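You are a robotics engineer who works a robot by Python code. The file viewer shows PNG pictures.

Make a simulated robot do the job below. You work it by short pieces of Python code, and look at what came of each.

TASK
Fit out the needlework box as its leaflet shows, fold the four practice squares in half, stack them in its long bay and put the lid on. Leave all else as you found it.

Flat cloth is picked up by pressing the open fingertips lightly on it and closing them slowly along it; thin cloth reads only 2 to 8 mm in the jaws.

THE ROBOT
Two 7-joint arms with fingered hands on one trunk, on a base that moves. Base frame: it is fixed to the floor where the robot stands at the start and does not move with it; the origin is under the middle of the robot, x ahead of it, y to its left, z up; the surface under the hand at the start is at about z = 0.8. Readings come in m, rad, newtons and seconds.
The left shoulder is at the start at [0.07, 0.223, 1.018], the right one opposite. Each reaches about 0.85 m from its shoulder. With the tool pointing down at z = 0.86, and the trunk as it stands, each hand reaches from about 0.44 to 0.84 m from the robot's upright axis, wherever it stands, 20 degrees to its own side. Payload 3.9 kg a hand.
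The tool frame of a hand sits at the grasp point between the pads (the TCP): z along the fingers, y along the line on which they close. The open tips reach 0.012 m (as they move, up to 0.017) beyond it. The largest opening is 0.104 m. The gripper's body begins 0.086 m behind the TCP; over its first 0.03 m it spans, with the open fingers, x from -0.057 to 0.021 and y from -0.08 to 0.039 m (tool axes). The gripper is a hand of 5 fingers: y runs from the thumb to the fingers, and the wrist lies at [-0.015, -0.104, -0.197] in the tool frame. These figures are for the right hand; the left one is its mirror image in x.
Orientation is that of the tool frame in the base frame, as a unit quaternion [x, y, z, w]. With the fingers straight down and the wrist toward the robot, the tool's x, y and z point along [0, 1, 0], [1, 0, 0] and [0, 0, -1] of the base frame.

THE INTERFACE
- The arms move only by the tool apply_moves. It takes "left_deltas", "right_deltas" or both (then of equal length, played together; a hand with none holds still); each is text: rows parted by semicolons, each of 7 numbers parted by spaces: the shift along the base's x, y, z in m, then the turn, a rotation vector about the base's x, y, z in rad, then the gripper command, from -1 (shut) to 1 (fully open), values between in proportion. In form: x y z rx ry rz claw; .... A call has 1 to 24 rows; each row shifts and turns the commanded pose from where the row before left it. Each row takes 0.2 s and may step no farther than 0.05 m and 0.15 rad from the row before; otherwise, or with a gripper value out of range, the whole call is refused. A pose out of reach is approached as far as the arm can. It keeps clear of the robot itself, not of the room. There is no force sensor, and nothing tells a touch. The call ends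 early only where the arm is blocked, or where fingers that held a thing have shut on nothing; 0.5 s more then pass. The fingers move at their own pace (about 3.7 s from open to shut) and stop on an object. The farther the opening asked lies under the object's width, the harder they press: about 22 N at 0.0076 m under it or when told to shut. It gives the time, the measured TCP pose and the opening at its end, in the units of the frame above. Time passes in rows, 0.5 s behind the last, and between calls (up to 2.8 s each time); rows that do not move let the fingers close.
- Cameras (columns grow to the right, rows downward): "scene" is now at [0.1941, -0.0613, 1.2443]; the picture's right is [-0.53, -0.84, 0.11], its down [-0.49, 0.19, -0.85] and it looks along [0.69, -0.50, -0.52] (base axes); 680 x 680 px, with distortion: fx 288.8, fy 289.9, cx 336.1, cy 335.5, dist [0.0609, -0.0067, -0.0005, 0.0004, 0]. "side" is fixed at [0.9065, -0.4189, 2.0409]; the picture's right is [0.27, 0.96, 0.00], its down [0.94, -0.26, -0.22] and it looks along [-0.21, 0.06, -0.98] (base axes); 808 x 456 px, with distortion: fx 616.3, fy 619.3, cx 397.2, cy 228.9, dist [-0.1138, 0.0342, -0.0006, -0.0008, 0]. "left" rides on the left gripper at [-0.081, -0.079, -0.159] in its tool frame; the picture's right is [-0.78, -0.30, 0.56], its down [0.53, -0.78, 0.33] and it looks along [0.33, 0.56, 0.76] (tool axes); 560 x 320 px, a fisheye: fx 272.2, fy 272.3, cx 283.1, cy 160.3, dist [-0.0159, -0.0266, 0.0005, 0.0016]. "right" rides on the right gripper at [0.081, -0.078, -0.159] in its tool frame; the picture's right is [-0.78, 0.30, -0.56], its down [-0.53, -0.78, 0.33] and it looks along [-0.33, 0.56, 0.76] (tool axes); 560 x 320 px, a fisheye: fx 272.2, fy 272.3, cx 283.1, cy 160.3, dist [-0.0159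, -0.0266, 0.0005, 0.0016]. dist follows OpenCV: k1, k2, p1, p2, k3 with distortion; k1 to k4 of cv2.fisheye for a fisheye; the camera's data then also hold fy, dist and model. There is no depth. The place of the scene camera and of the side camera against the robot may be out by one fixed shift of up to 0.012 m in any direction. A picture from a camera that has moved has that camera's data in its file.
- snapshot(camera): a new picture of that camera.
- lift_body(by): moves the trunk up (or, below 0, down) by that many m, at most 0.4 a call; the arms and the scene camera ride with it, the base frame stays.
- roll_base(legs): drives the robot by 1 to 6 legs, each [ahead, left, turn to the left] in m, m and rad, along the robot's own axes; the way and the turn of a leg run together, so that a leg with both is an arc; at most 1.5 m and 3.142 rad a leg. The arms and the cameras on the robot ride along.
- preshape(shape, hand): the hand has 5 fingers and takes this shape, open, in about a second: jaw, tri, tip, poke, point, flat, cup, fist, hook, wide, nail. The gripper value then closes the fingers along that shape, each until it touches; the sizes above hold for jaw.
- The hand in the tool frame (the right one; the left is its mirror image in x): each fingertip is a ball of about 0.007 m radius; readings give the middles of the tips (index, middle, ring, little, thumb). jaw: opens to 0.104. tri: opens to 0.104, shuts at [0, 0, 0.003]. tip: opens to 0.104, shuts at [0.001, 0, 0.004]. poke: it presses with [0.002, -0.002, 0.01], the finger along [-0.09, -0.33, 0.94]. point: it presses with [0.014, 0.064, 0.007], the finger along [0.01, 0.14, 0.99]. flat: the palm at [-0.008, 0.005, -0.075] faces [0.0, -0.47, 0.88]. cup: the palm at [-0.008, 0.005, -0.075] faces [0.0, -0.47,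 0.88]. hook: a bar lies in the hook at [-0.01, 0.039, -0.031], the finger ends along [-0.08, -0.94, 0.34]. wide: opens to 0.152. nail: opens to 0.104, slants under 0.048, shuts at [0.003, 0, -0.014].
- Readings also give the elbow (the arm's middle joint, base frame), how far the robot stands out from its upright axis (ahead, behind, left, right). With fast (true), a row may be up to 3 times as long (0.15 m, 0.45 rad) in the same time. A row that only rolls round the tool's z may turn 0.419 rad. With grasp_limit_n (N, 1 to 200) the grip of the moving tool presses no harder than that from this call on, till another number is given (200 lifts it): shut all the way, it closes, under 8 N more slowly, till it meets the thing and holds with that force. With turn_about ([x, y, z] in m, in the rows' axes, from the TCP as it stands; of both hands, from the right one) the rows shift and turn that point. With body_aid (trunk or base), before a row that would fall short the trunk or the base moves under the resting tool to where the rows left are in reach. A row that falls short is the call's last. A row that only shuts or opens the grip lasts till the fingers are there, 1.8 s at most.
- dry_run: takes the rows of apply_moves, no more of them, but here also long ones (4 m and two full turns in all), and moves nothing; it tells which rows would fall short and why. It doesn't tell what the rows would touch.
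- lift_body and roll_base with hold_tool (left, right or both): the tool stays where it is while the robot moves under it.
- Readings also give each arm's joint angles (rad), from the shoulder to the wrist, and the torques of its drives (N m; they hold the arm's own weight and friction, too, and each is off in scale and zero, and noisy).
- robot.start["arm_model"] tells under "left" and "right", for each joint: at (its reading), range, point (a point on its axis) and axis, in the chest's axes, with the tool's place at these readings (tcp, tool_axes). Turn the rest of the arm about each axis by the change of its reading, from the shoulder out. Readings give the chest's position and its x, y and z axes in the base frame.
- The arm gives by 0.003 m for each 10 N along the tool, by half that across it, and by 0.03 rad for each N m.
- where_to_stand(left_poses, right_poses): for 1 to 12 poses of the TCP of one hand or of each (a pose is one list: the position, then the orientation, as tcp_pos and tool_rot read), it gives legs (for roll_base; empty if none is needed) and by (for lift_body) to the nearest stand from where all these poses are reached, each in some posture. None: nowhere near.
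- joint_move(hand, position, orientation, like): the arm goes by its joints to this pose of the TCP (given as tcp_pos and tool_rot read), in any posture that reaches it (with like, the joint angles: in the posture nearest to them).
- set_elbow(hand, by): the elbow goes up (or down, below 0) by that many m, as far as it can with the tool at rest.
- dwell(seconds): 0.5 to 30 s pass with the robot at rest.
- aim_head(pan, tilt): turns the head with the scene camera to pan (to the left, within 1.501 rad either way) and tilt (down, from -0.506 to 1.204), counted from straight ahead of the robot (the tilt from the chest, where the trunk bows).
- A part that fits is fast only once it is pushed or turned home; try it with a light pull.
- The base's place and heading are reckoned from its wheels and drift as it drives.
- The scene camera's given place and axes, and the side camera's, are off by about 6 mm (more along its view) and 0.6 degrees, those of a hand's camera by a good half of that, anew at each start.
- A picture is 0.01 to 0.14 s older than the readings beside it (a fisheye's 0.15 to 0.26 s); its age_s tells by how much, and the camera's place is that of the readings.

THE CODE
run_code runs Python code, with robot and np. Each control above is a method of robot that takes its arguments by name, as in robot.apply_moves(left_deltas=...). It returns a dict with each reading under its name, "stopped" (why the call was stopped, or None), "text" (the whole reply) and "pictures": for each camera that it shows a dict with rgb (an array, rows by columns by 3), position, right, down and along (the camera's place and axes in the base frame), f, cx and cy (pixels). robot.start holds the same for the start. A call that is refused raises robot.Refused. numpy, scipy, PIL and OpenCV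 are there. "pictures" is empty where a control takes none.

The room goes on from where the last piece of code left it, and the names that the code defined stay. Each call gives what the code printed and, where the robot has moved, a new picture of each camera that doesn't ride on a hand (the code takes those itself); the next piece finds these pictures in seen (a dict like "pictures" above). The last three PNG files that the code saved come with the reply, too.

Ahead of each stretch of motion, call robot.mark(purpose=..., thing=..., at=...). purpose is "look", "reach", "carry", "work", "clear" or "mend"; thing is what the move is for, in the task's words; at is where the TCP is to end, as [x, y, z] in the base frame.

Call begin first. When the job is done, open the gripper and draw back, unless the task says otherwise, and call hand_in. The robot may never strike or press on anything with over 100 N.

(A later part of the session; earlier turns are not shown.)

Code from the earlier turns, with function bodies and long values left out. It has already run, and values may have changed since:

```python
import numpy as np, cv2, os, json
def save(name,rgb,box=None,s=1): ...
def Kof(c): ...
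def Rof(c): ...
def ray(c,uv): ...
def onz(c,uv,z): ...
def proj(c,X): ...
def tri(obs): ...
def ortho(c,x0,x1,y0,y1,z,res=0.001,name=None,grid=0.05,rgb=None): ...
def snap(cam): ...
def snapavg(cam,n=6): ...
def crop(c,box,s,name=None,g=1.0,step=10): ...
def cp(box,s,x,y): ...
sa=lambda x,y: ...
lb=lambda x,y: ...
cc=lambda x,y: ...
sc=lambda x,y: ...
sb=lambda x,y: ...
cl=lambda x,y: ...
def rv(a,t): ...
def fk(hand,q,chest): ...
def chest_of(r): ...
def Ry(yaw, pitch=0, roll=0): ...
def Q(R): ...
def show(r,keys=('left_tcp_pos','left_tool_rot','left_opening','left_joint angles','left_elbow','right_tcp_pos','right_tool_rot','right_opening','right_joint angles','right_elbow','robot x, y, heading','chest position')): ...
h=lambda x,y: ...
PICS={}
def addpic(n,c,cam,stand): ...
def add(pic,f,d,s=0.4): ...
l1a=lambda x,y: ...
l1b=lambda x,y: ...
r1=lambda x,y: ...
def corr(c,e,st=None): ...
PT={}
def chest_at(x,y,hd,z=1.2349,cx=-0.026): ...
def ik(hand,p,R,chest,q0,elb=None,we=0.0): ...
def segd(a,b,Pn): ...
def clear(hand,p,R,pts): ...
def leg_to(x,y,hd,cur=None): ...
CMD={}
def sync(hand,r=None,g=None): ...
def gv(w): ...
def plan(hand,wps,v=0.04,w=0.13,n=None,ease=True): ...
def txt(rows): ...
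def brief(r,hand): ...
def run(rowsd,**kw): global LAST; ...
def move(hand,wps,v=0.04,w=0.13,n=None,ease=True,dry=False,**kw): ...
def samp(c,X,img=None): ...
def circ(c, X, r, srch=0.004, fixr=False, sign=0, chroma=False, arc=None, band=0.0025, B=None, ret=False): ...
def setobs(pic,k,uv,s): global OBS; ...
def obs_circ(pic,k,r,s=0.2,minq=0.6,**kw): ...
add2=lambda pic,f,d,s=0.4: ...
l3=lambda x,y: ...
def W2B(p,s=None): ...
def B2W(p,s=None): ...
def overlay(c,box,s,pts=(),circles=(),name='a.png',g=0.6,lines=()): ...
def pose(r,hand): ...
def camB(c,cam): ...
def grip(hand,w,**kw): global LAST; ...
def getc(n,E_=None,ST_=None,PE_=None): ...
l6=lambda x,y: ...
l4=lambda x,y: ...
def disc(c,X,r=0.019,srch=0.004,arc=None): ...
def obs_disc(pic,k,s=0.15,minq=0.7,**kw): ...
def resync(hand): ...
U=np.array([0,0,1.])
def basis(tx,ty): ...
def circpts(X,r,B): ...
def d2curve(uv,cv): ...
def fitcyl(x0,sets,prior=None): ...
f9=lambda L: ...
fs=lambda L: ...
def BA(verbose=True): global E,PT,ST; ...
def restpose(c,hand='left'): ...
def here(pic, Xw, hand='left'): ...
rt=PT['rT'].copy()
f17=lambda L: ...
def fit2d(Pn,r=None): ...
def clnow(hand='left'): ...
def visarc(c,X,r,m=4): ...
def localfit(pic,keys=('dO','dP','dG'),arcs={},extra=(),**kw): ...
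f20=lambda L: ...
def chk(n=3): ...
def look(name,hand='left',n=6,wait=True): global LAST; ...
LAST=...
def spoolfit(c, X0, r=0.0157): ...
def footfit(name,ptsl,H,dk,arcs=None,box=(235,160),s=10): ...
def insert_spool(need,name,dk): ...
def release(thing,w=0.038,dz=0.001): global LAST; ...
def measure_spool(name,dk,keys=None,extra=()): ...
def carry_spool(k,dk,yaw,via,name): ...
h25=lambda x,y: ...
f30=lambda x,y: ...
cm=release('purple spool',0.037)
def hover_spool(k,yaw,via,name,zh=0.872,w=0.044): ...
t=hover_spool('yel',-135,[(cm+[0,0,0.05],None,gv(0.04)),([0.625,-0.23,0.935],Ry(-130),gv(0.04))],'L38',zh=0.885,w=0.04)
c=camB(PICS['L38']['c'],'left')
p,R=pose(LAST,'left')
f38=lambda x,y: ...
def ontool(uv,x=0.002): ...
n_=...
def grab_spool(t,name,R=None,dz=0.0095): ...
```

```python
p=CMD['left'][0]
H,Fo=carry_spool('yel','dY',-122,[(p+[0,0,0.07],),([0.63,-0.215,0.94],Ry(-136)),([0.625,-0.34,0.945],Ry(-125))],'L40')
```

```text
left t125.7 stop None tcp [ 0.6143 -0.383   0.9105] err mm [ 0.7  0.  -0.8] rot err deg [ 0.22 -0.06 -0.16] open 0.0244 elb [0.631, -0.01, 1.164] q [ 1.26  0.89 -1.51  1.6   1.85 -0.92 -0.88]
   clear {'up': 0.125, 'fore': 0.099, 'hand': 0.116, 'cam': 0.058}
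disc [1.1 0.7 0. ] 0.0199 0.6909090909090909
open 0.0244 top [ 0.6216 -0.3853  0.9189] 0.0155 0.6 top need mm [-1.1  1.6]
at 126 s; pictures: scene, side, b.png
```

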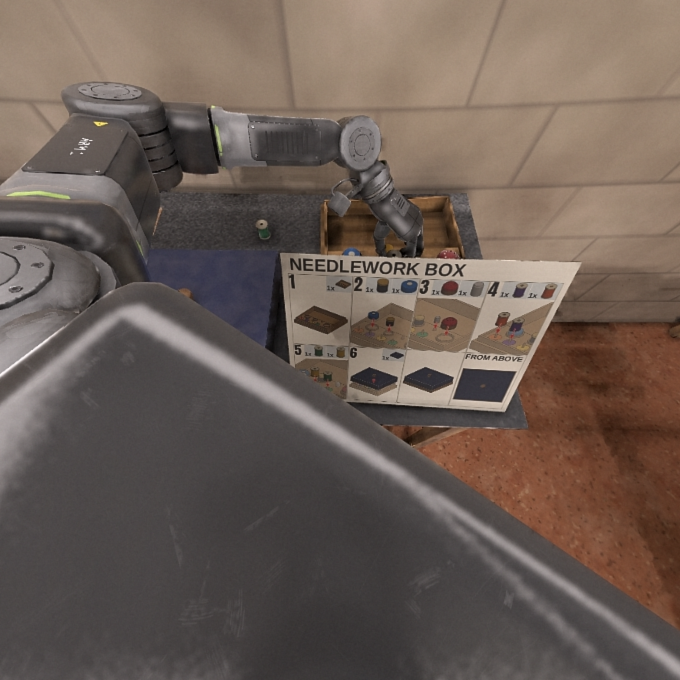

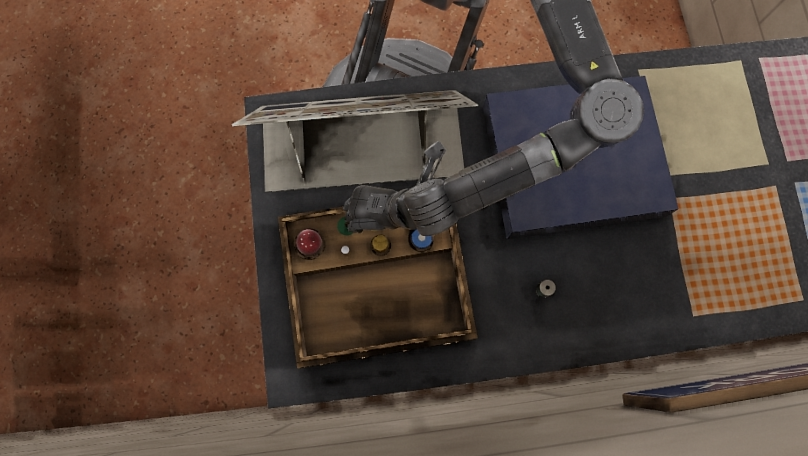

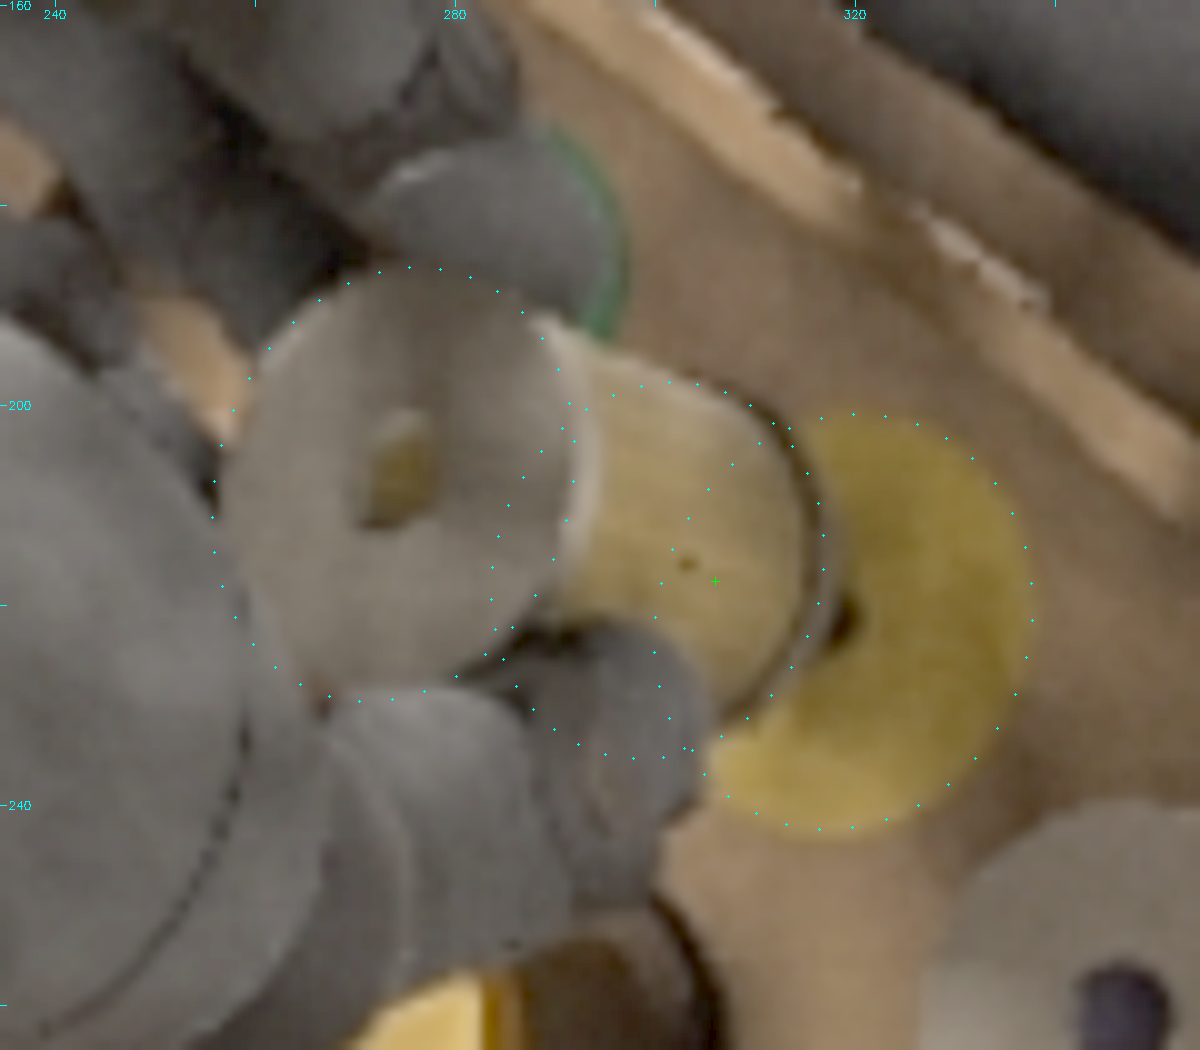

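```python
H,Fo=footfit('L40',[(770,400),(800,432),(825,475),(842,520),(845,565),(835,610),(812,660),(785,700),(755,728)],H,'dY')
need=(PT['dY']-Fo)[:2]+[0.0006,-0.0003]; print(need)
if np.linalg.norm(need)<0.003: insert_spool(0.5*(need+np.array([0.00085,0.00005])),'L41','dY')
```

```text
top [ 0.6216 -0.3853  0.9189] [ 0.6211 -0.384   0.9189] foot [ 0.6207 -0.3839  0.8814] 0.0002592800352670503 tilt mm [ 0.9 -1.4] foot need mm [-0.2  0.2]
[ 0.0004 -0.0001]
left t127.6 stop None tcp [ 0.6149 -0.3828  0.8934] err mm [ 0.7  0.2 -0.9] rot err deg [ 0.22 -0.06 -0.16] open 0.0244 elb [0.63, -0.012, 1.156] q [ 1.23  0.88 -1.51  1.58  1.84 -0.9  -0.9 ]
left t128.6 stop None tcp [ 0.6157 -0.3828  0.8802] err mm [ 1.5  0.2 -0.6] rot err deg [ 0.22 -0.06 -0.16] open 0.0244 elb [0.628, -0.014, 1.149] q [ 1.2   0.87 -1.51  1.56  1.84 -0.88 -0.93]
[14.82, 2.61, 8.04, 1.79, 0.52, 0.59, -0.03]
0.0244 [0.6155, -0.3828, 0.8803]
at 129 s; pictures: scene, side, b.png
```

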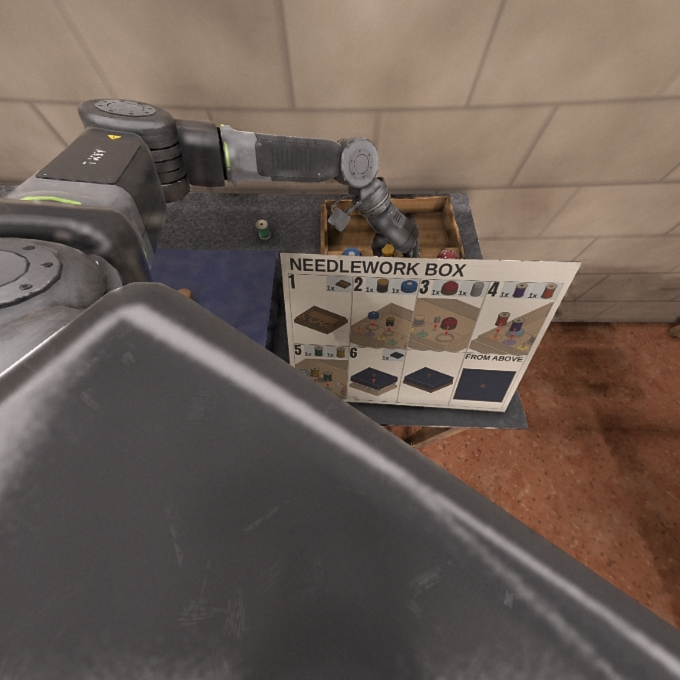

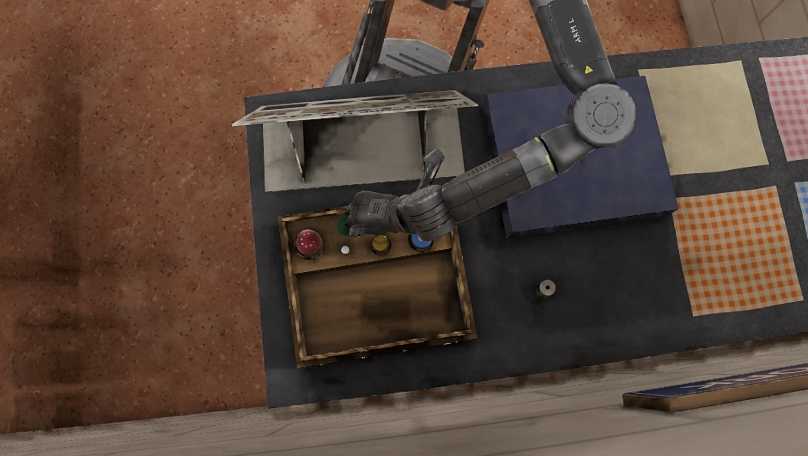

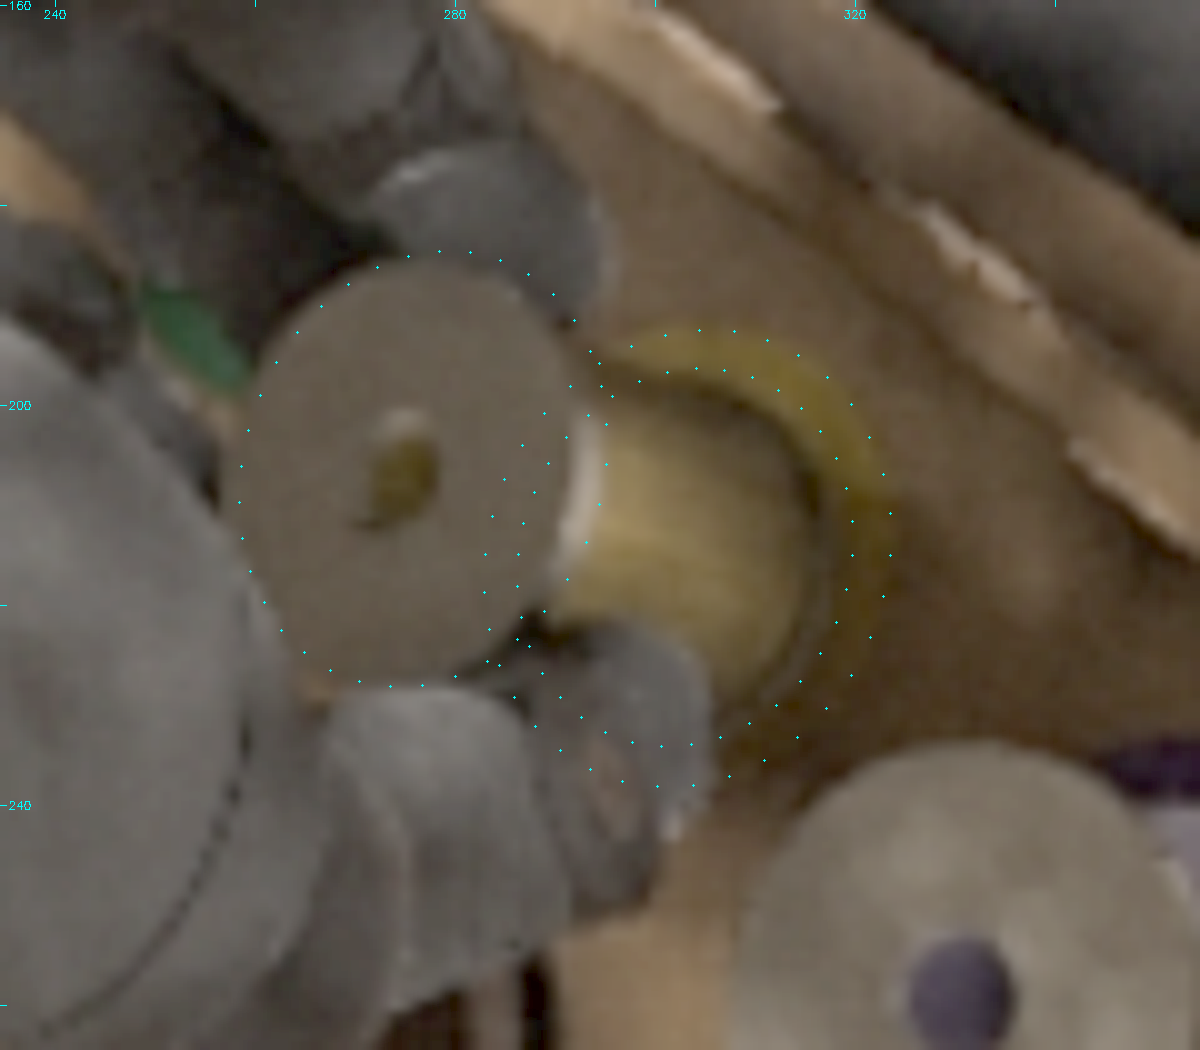

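```python
cm=release('yellow spool',0.037)
t=hover_spool('grn',-62,[(cm+[0,0,0.05],None,gv(0.04)),([0.73,-0.25,0.945],Ry(-90),gv(0.044))],'L42')
if t is not False: held,zg=grab_spool(t,'L43')
```

```text
left t130.5 stop None tcp [ 0.615  -0.3833  0.8793] err mm [ 0.8 -0.3 -0.5] rot err deg [ 0.22 -0.06 -0.27] open 0.036 elb [0.628, -0.014, 1.149] q [ 1.2   0.87 -1.51  1.56  1.84 -0.88 -0.92]
left t134.6 stop None tcp [ 0.8338 -0.0946  0.8721] err mm [ 0.9 -0.2  0.1] rot err deg [-0.22 -0.06 -0.23] open 0.0436 elb [0.57, 0.153, 1.2] q [ 1.04  1.43 -1.49  1.36  2.09 -0.57 -0.78]
   clear {'up': 0.212, 'fore': 0.25, 'hand': 0.277, 'cam': 0.201}
grn d [-0.9 -0.7  0. ] 0.0161 0.0002508345804358818 0.8777777777777778
left t136.4 stop None tcp [ 0.8334 -0.0945  0.8293] err mm [ 1.4 -0.3 -0.2] rot err deg [-0.22 -0.06 -0.34] open 0.0436 elb [0.579, 0.1389, 1.185] q [ 1.01  1.37 -1.57  1.27  2.24 -0.49 -0.93]
left t137.4 stop None tcp [ 0.8332 -0.0941  0.8292] err mm [ 1.2  0.1 -0.3] rot err deg [-0.22 -0.06 -0.34] open 0.0276 elb [0.579, 0.1389, 1.185] q [ 1.01  1.37 -1.57  1.27  2.24 -0.48 -0.93]
   tips [[-0.0064, 0.0204, 0.0042], [0.0108, 0.0199, 0.0035], [0.0281, 0.0156, -0.0009], [0.0433, 0.0176, -0.0124], [-0.0002, -0.0176, 0.0021]]
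0.0272 [[-0.0066, 0.0206, 0.0027], [0.0108, 0.0199, 0.0035], [0.0281, 0.0156, -0.0009], [0.0433, 0.0176, -0.0124], [-0.0002, -0.0176, 0.0021]]
[ 0.8373 -0.0934  0.839 ] 0.01577914889701948 0.6888888888888889 [ 0.8373 -0.0934  0.839 ] 0.004098592136599939 1.0 in tool [ 0.004   0.0013 -0.0098]
at 138 s; pictures: scene, side, a.png
```

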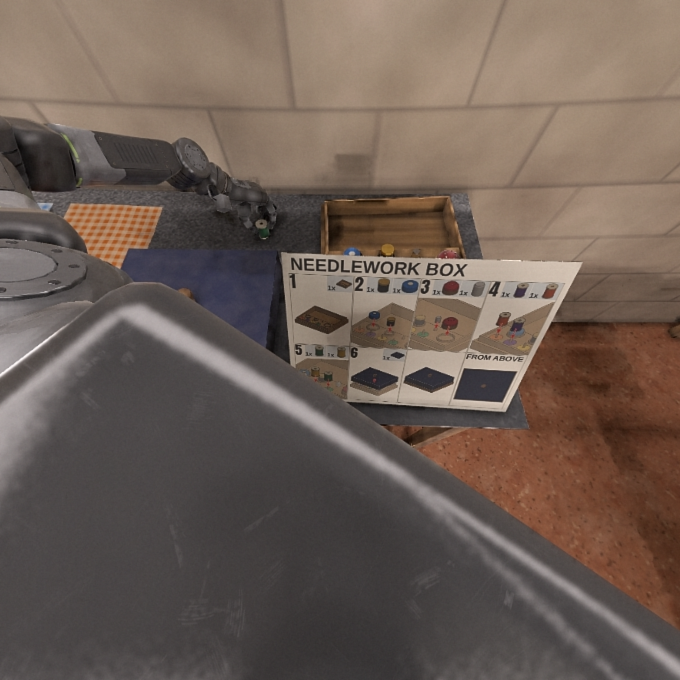

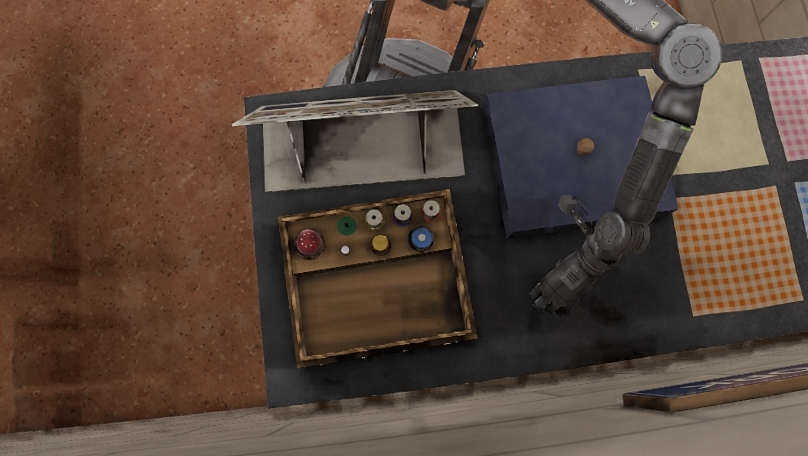

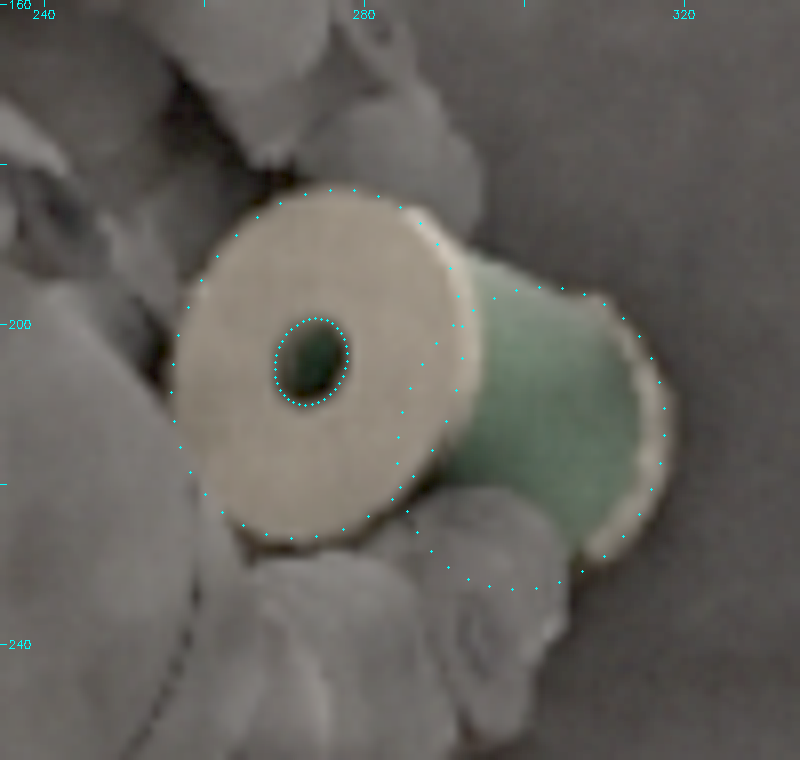

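```python
p=CMD['left'][0]
H,Fo=carry_spool('grn','dG',-122,[(p+[0,0,0.055],),([0.79,-0.17,0.935],Ry(-75)),([0.665,-0.40,0.948],Ry(-114))],'L44')
```

```text
left t142.6 stop None tcp [ 0.608  -0.4379  0.9089] err mm [ 1.1 -0.2 -1. ] rot err deg [ 0.03  0.11 -0.16] open 0.0248 elb [0.632, -0.062, 1.159] q [ 1.29  0.73 -1.52  1.47  1.85 -0.92 -0.85]
   clear {'up': 0.094, 'fore': 0.093, 'hand': 0.121, 'cam': 0.062}
disc [0.4 0.1 0. ] 0.0189 0.9454545454545454
open 0.0248 top [ 0.614  -0.4394  0.9185] 0.0156 1.0 top need mm [0.3 0. ]
at 143 s; pictures: scene, side, b.png
```

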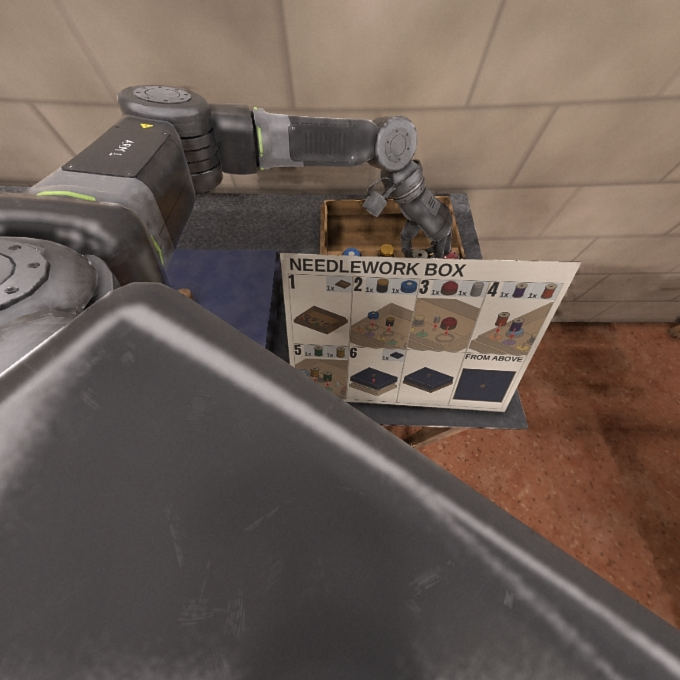

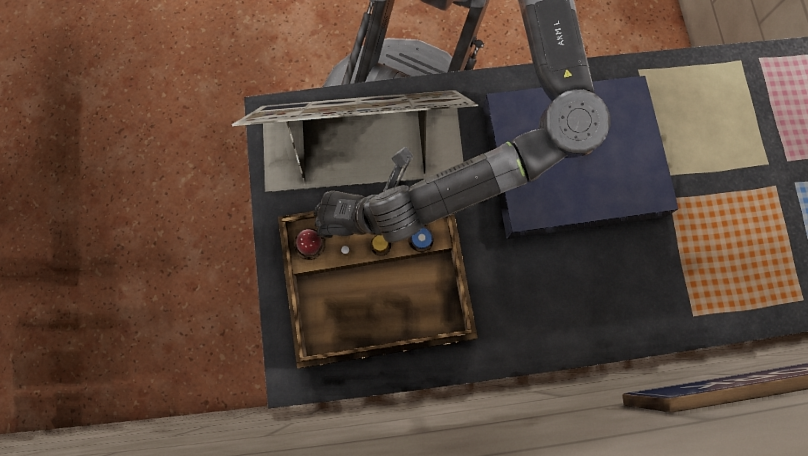

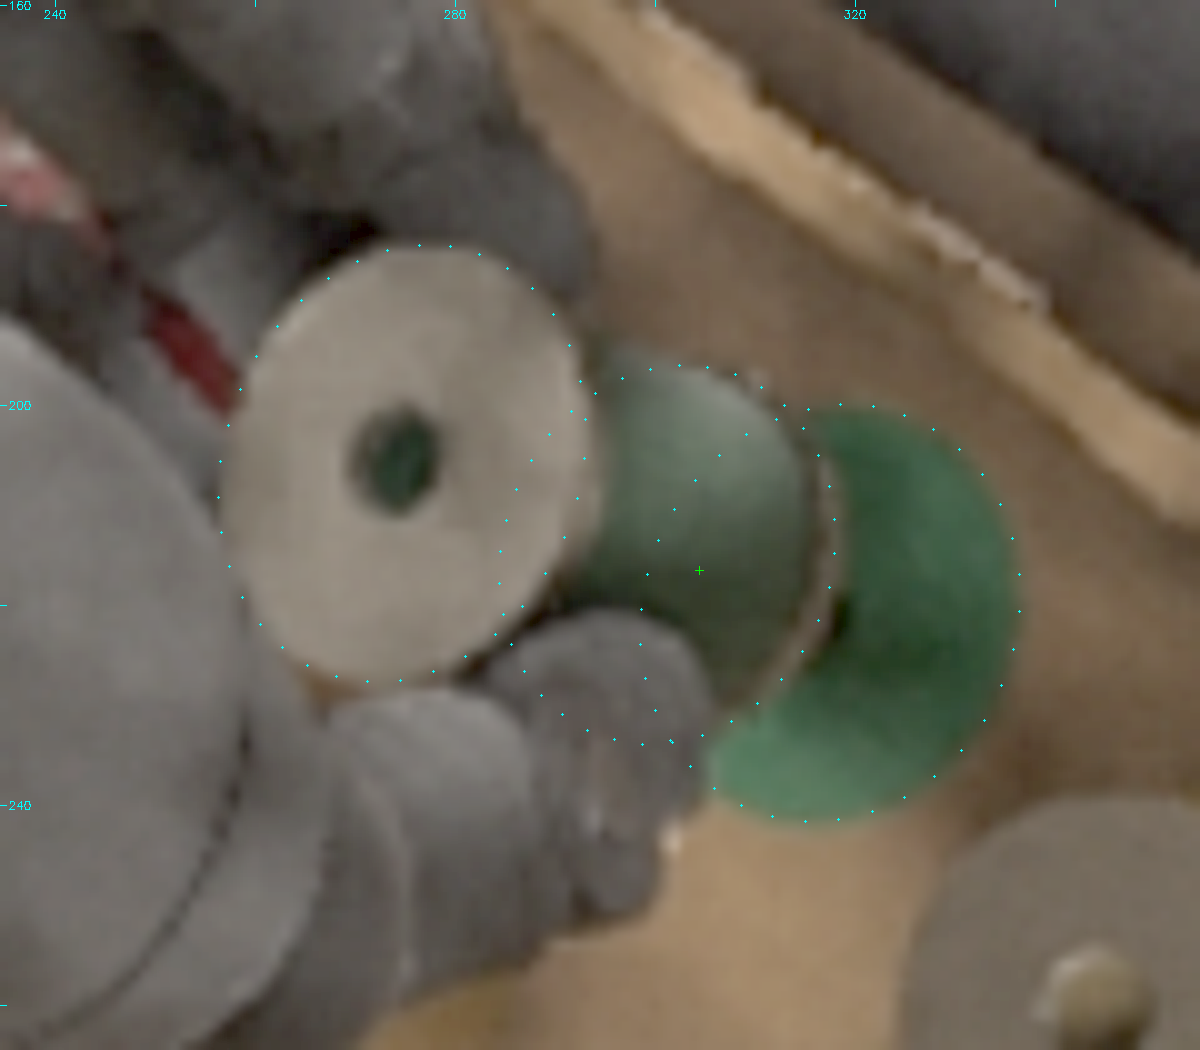

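```python
insert_spool([0.0011,-0.0005],'L45','dG')
```

```text
left t144.5 stop None tcp [ 0.6088 -0.4387  0.8918] err mm [ 0.8 -0.5 -1.1] rot err deg [ 0.03  0.11 -0.16] open 0.0248 elb [0.63, -0.065, 1.15] q [ 1.25  0.72 -1.52  1.44  1.84 -0.9  -0.88]
left t145.6 stop None tcp [ 0.6094 -0.4382  0.8785] err mm [ 1.4 -0.  -0.9] rot err deg [ 0.06  0.22 -0.16] open 0.0232 elb [0.628, -0.066, 1.143] q [ 1.23  0.71 -1.52  1.41  1.84 -0.89 -0.9 ]
[16.55, 1.91, 7.99, 1.49, 0.51, 0.52, -0.06]
0.0232 [0.6093, -0.4383, 0.8786]
at 146 s; pictures: scene, side, b.png
```

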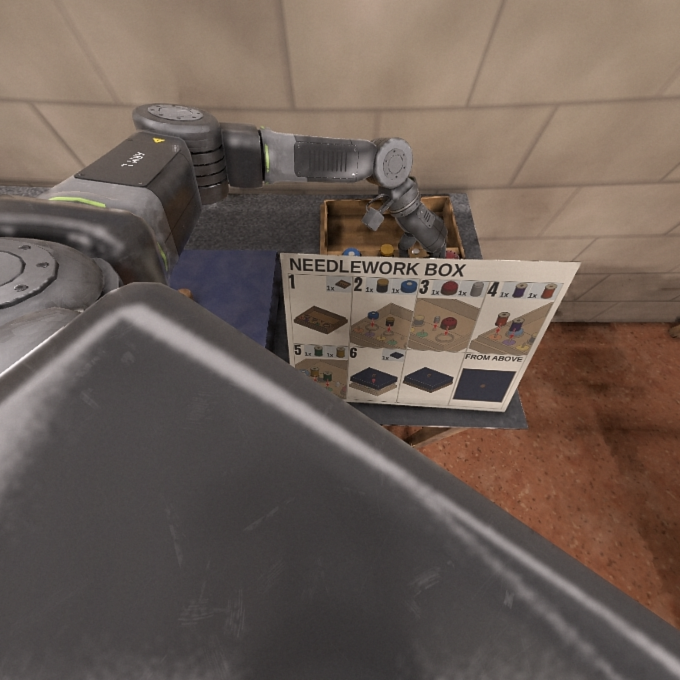

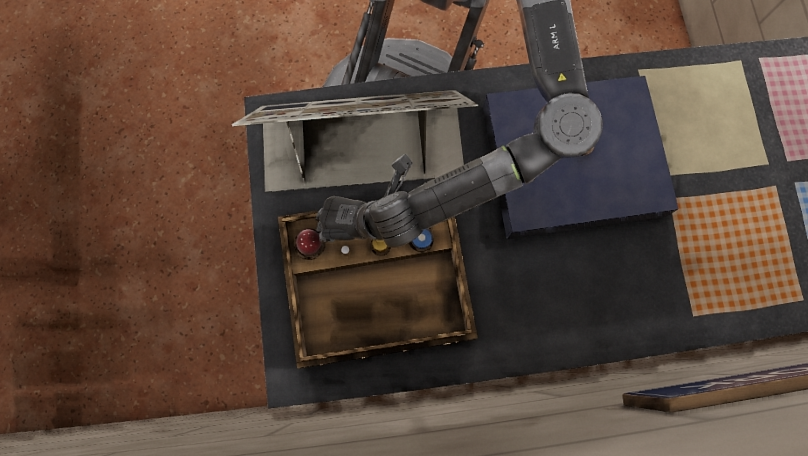

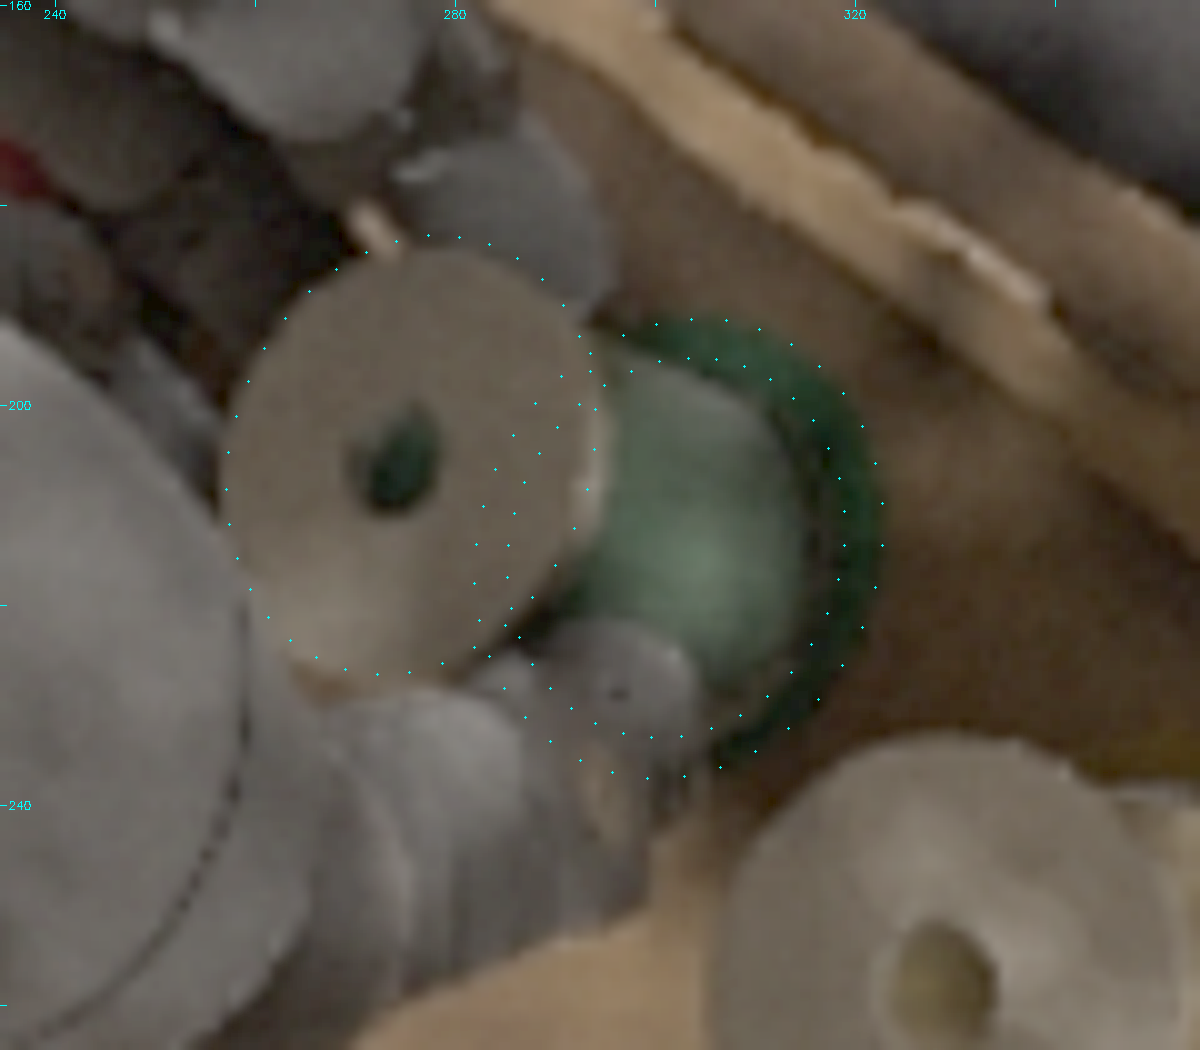

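```python
cm=release('green spool',0.037)
robot.mark(purpose='clear',thing='green spool',at=[0.73,-0.37,1.04])
move('left',[(cm+[0,0,0.05],None,gv(0.042)),([0.66,-0.41,0.99],Ry(-105),gv(0.05)),([0.74,-0.37,1.05],Ry(-72),gv(0.05))]); clnow()
look('L46'); c=localfit('L46',keys=())
save('a.png',(255*(c['rgb']/255.)**0.7).astype(np.uint8),None,2.5)
addpic('S4',snapavg('side',8),'side',0); addpic('C4',snapavg('scene',6),'scene',1)
ortho(getc('S4'),0.38,1.08,0.1,0.62,0.803,0.0007,'b.png')
```

```text
left t147.6 stop None tcp [ 0.6091 -0.4382  0.8774] err mm [ 1.1 -0.  -1. ] rot err deg [ 0.03  0.11 -0.16] open 0.0368 elb [0.627, -0.067, 1.142] q [ 1.23  0.7  -1.52  1.41  1.84 -0.89 -0.9 ]
left t150.5 stop None tcp [ 0.741  -0.3701  1.0491] err mm [ 1.  -0.1 -0.9] rot err deg [-0.17  0.32 -0.28] open 0.0488 elb [0.633, 0.024, 1.234] q [ 1.59  1.02 -1.55  1.61  1.54 -0.96  0.08]
   clear {'up': 0.17, 'fore': 0.187, 'hand': 0.22, 'cam': 0.18}
L46 [] [0. 0. 0. 0. 0. 0.]
at 151 s; pictures: scene, side, a.png, b.png
```

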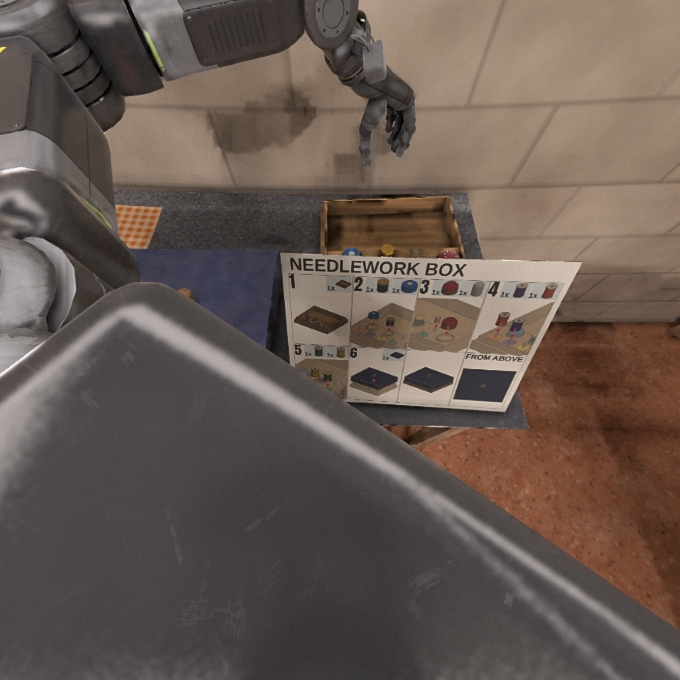

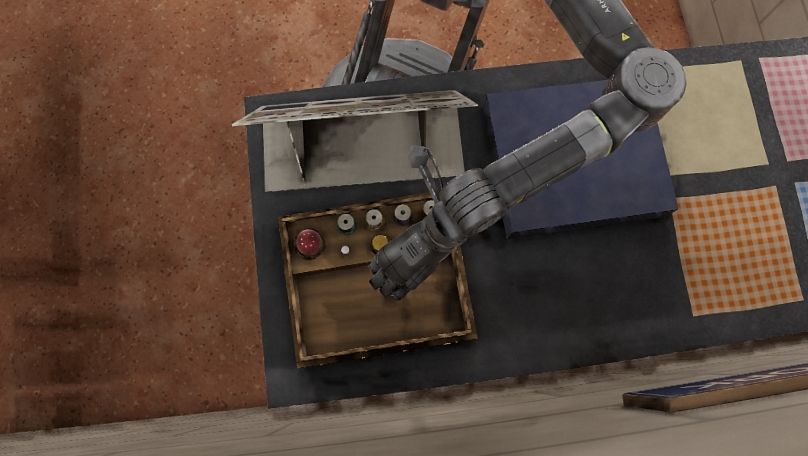

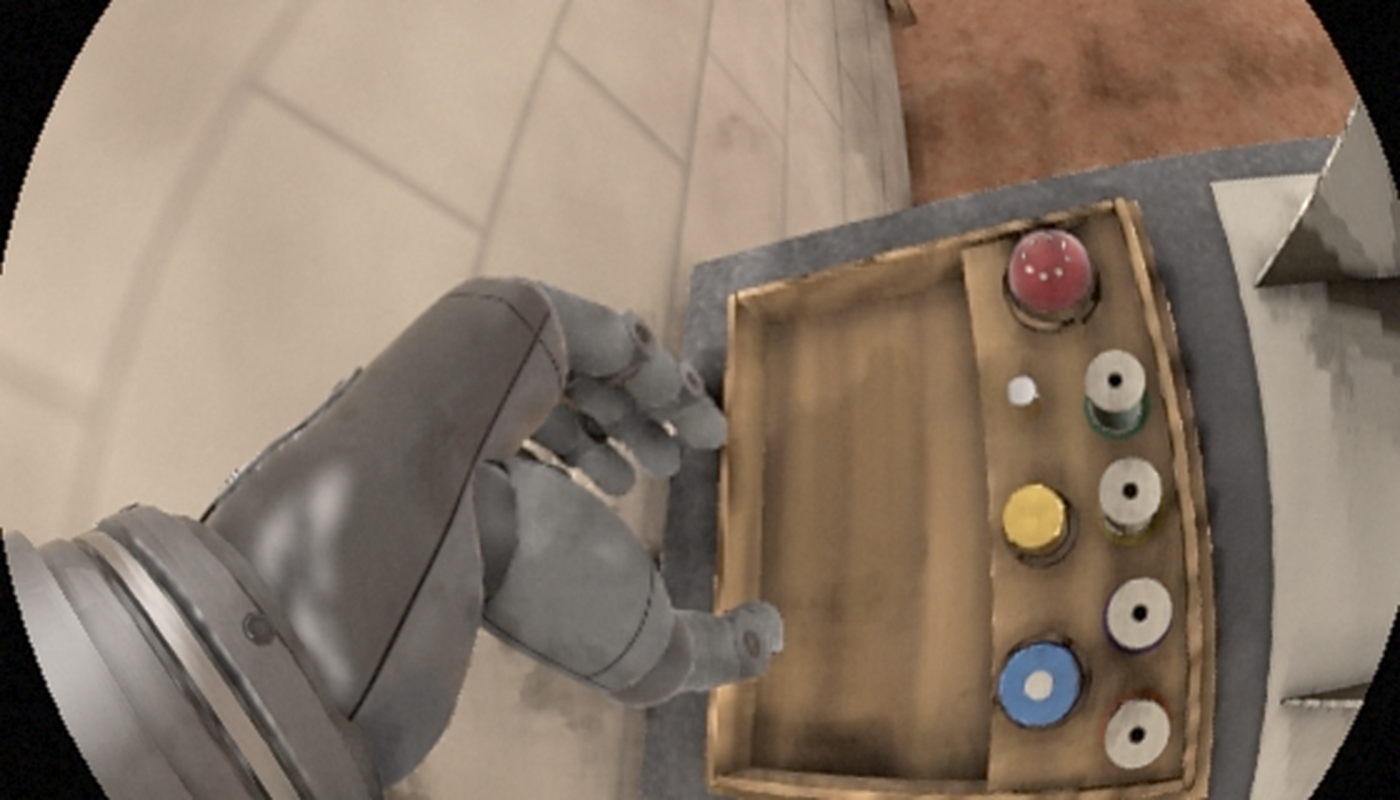

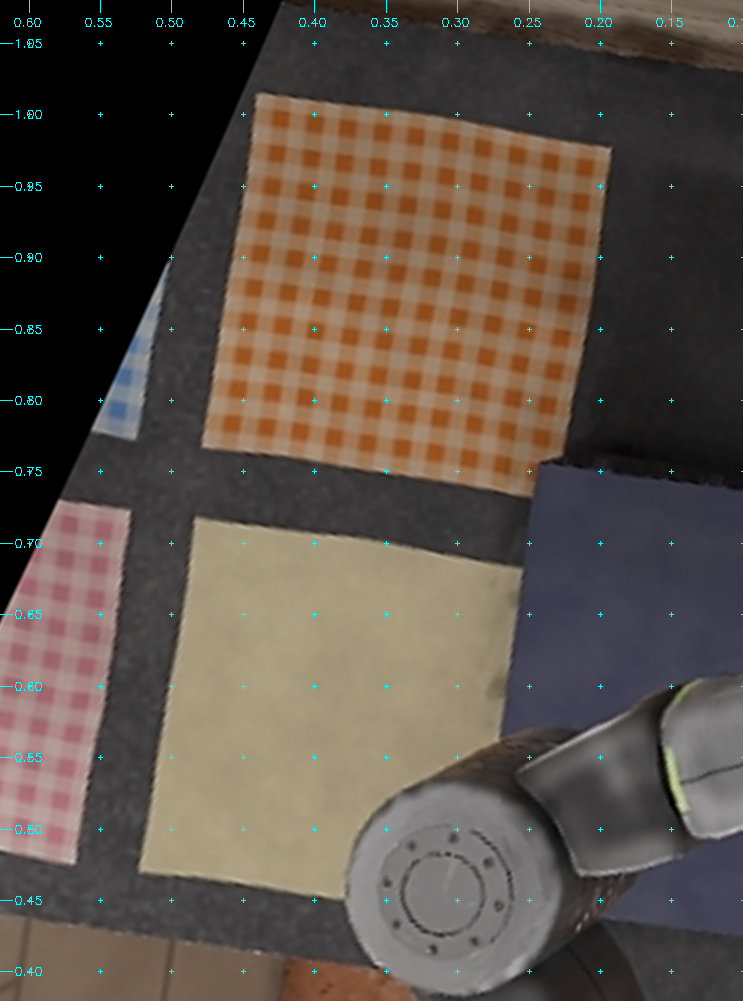

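```python
for k,dk in(('sO','dO'),('sP','dP'),('sY','dY'),('sG','dG')):
    PT[k]=PT[dk]+U*0.0375
    obs_circ('L46',k,0.0157,srch=0.003,sign=-1,s=0.2); obs_circ('S4',k,0.0157,srch=0.003,sign=-1,s=0.25,minq=0.8)
PT['tp']=rt+U*0.019; obs_circ('L46','tp',0.007,srch=0.003,sign=-1,s=0.2,band=0.0015)
obs_circ('S3','tp',0.007,srch=0.003,sign=-1,s=0.3,band=0.0015)
for k in('sO','sP','sY','sG','tp'):
    C=circ(getc('L46'),PT[k],0.0157 if k!='tp' else 0.007,srch=0.003,sign=-1,band=0.0015)[0]; PT[k]=C
c=getc('L46')
ortho(c,0.53,0.92,-0.63,-0.2,PT['bFL'][2],0.0004,'a.png',rgb=(255*(c['rgb']/255.)**0.65).astype(np.uint8))
print('floor FR',tri([(c,h25(767,320)),(getc('L1'),l1a(752,140)),(getc('L4'),h25(603,75))]))
print('floor FL',tri([(getc('L30'),f30(578,296)),(getc('L1'),l1a(150,472))]))
ortho(getc('S0'),0.38,0.8,-0.17,0.3,0.8663,0.0005,'b.png')
```

```text
L46 sO d mm [-0.1 -0.5] r 0.0157 e 0.0001 q 0.92 
S4 sO d mm [1.1 0.1] r 0.0162 e 0.0001 q 0.47 SKIP
L46 sP d mm [-0.4 -0.3] r 0.0157 e 0.0001 q 1.00 
S4 sP d mm [-0.  -0.4] r 0.0157 e 0.0002 q 0.96 
L46 sY d mm [ 0.1 -0.9] r 0.0156 e 0.0002 q 0.98 
S4 sY d mm [ 0.7 -0.6] r 0.0155 e 0.0002 q 0.97 
L46 sG d mm [-0.1  0.4] r 0.0158 e 0.0001 q 1.00 
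S4 sG d mm [0.7 0.6] r 0.0156 e 0.0002 q 0.96 
L46 tp d mm [-1.6  1.3] r 0.0071 e 0.0001 q 1.00 
S3 tp d mm [-1.7  1.5] r 0.0069 e 0.0001 q 0.97 
floor FR (array([ 0.8396, -0.588 ,  0.8138]), [0.0022, 0.0034, 0.002])
floor FL (array([ 0.8616, -0.2758,  0.8303]), [0.0034, 0.0034])
at 151 s; pictures: a.png, b.png
```

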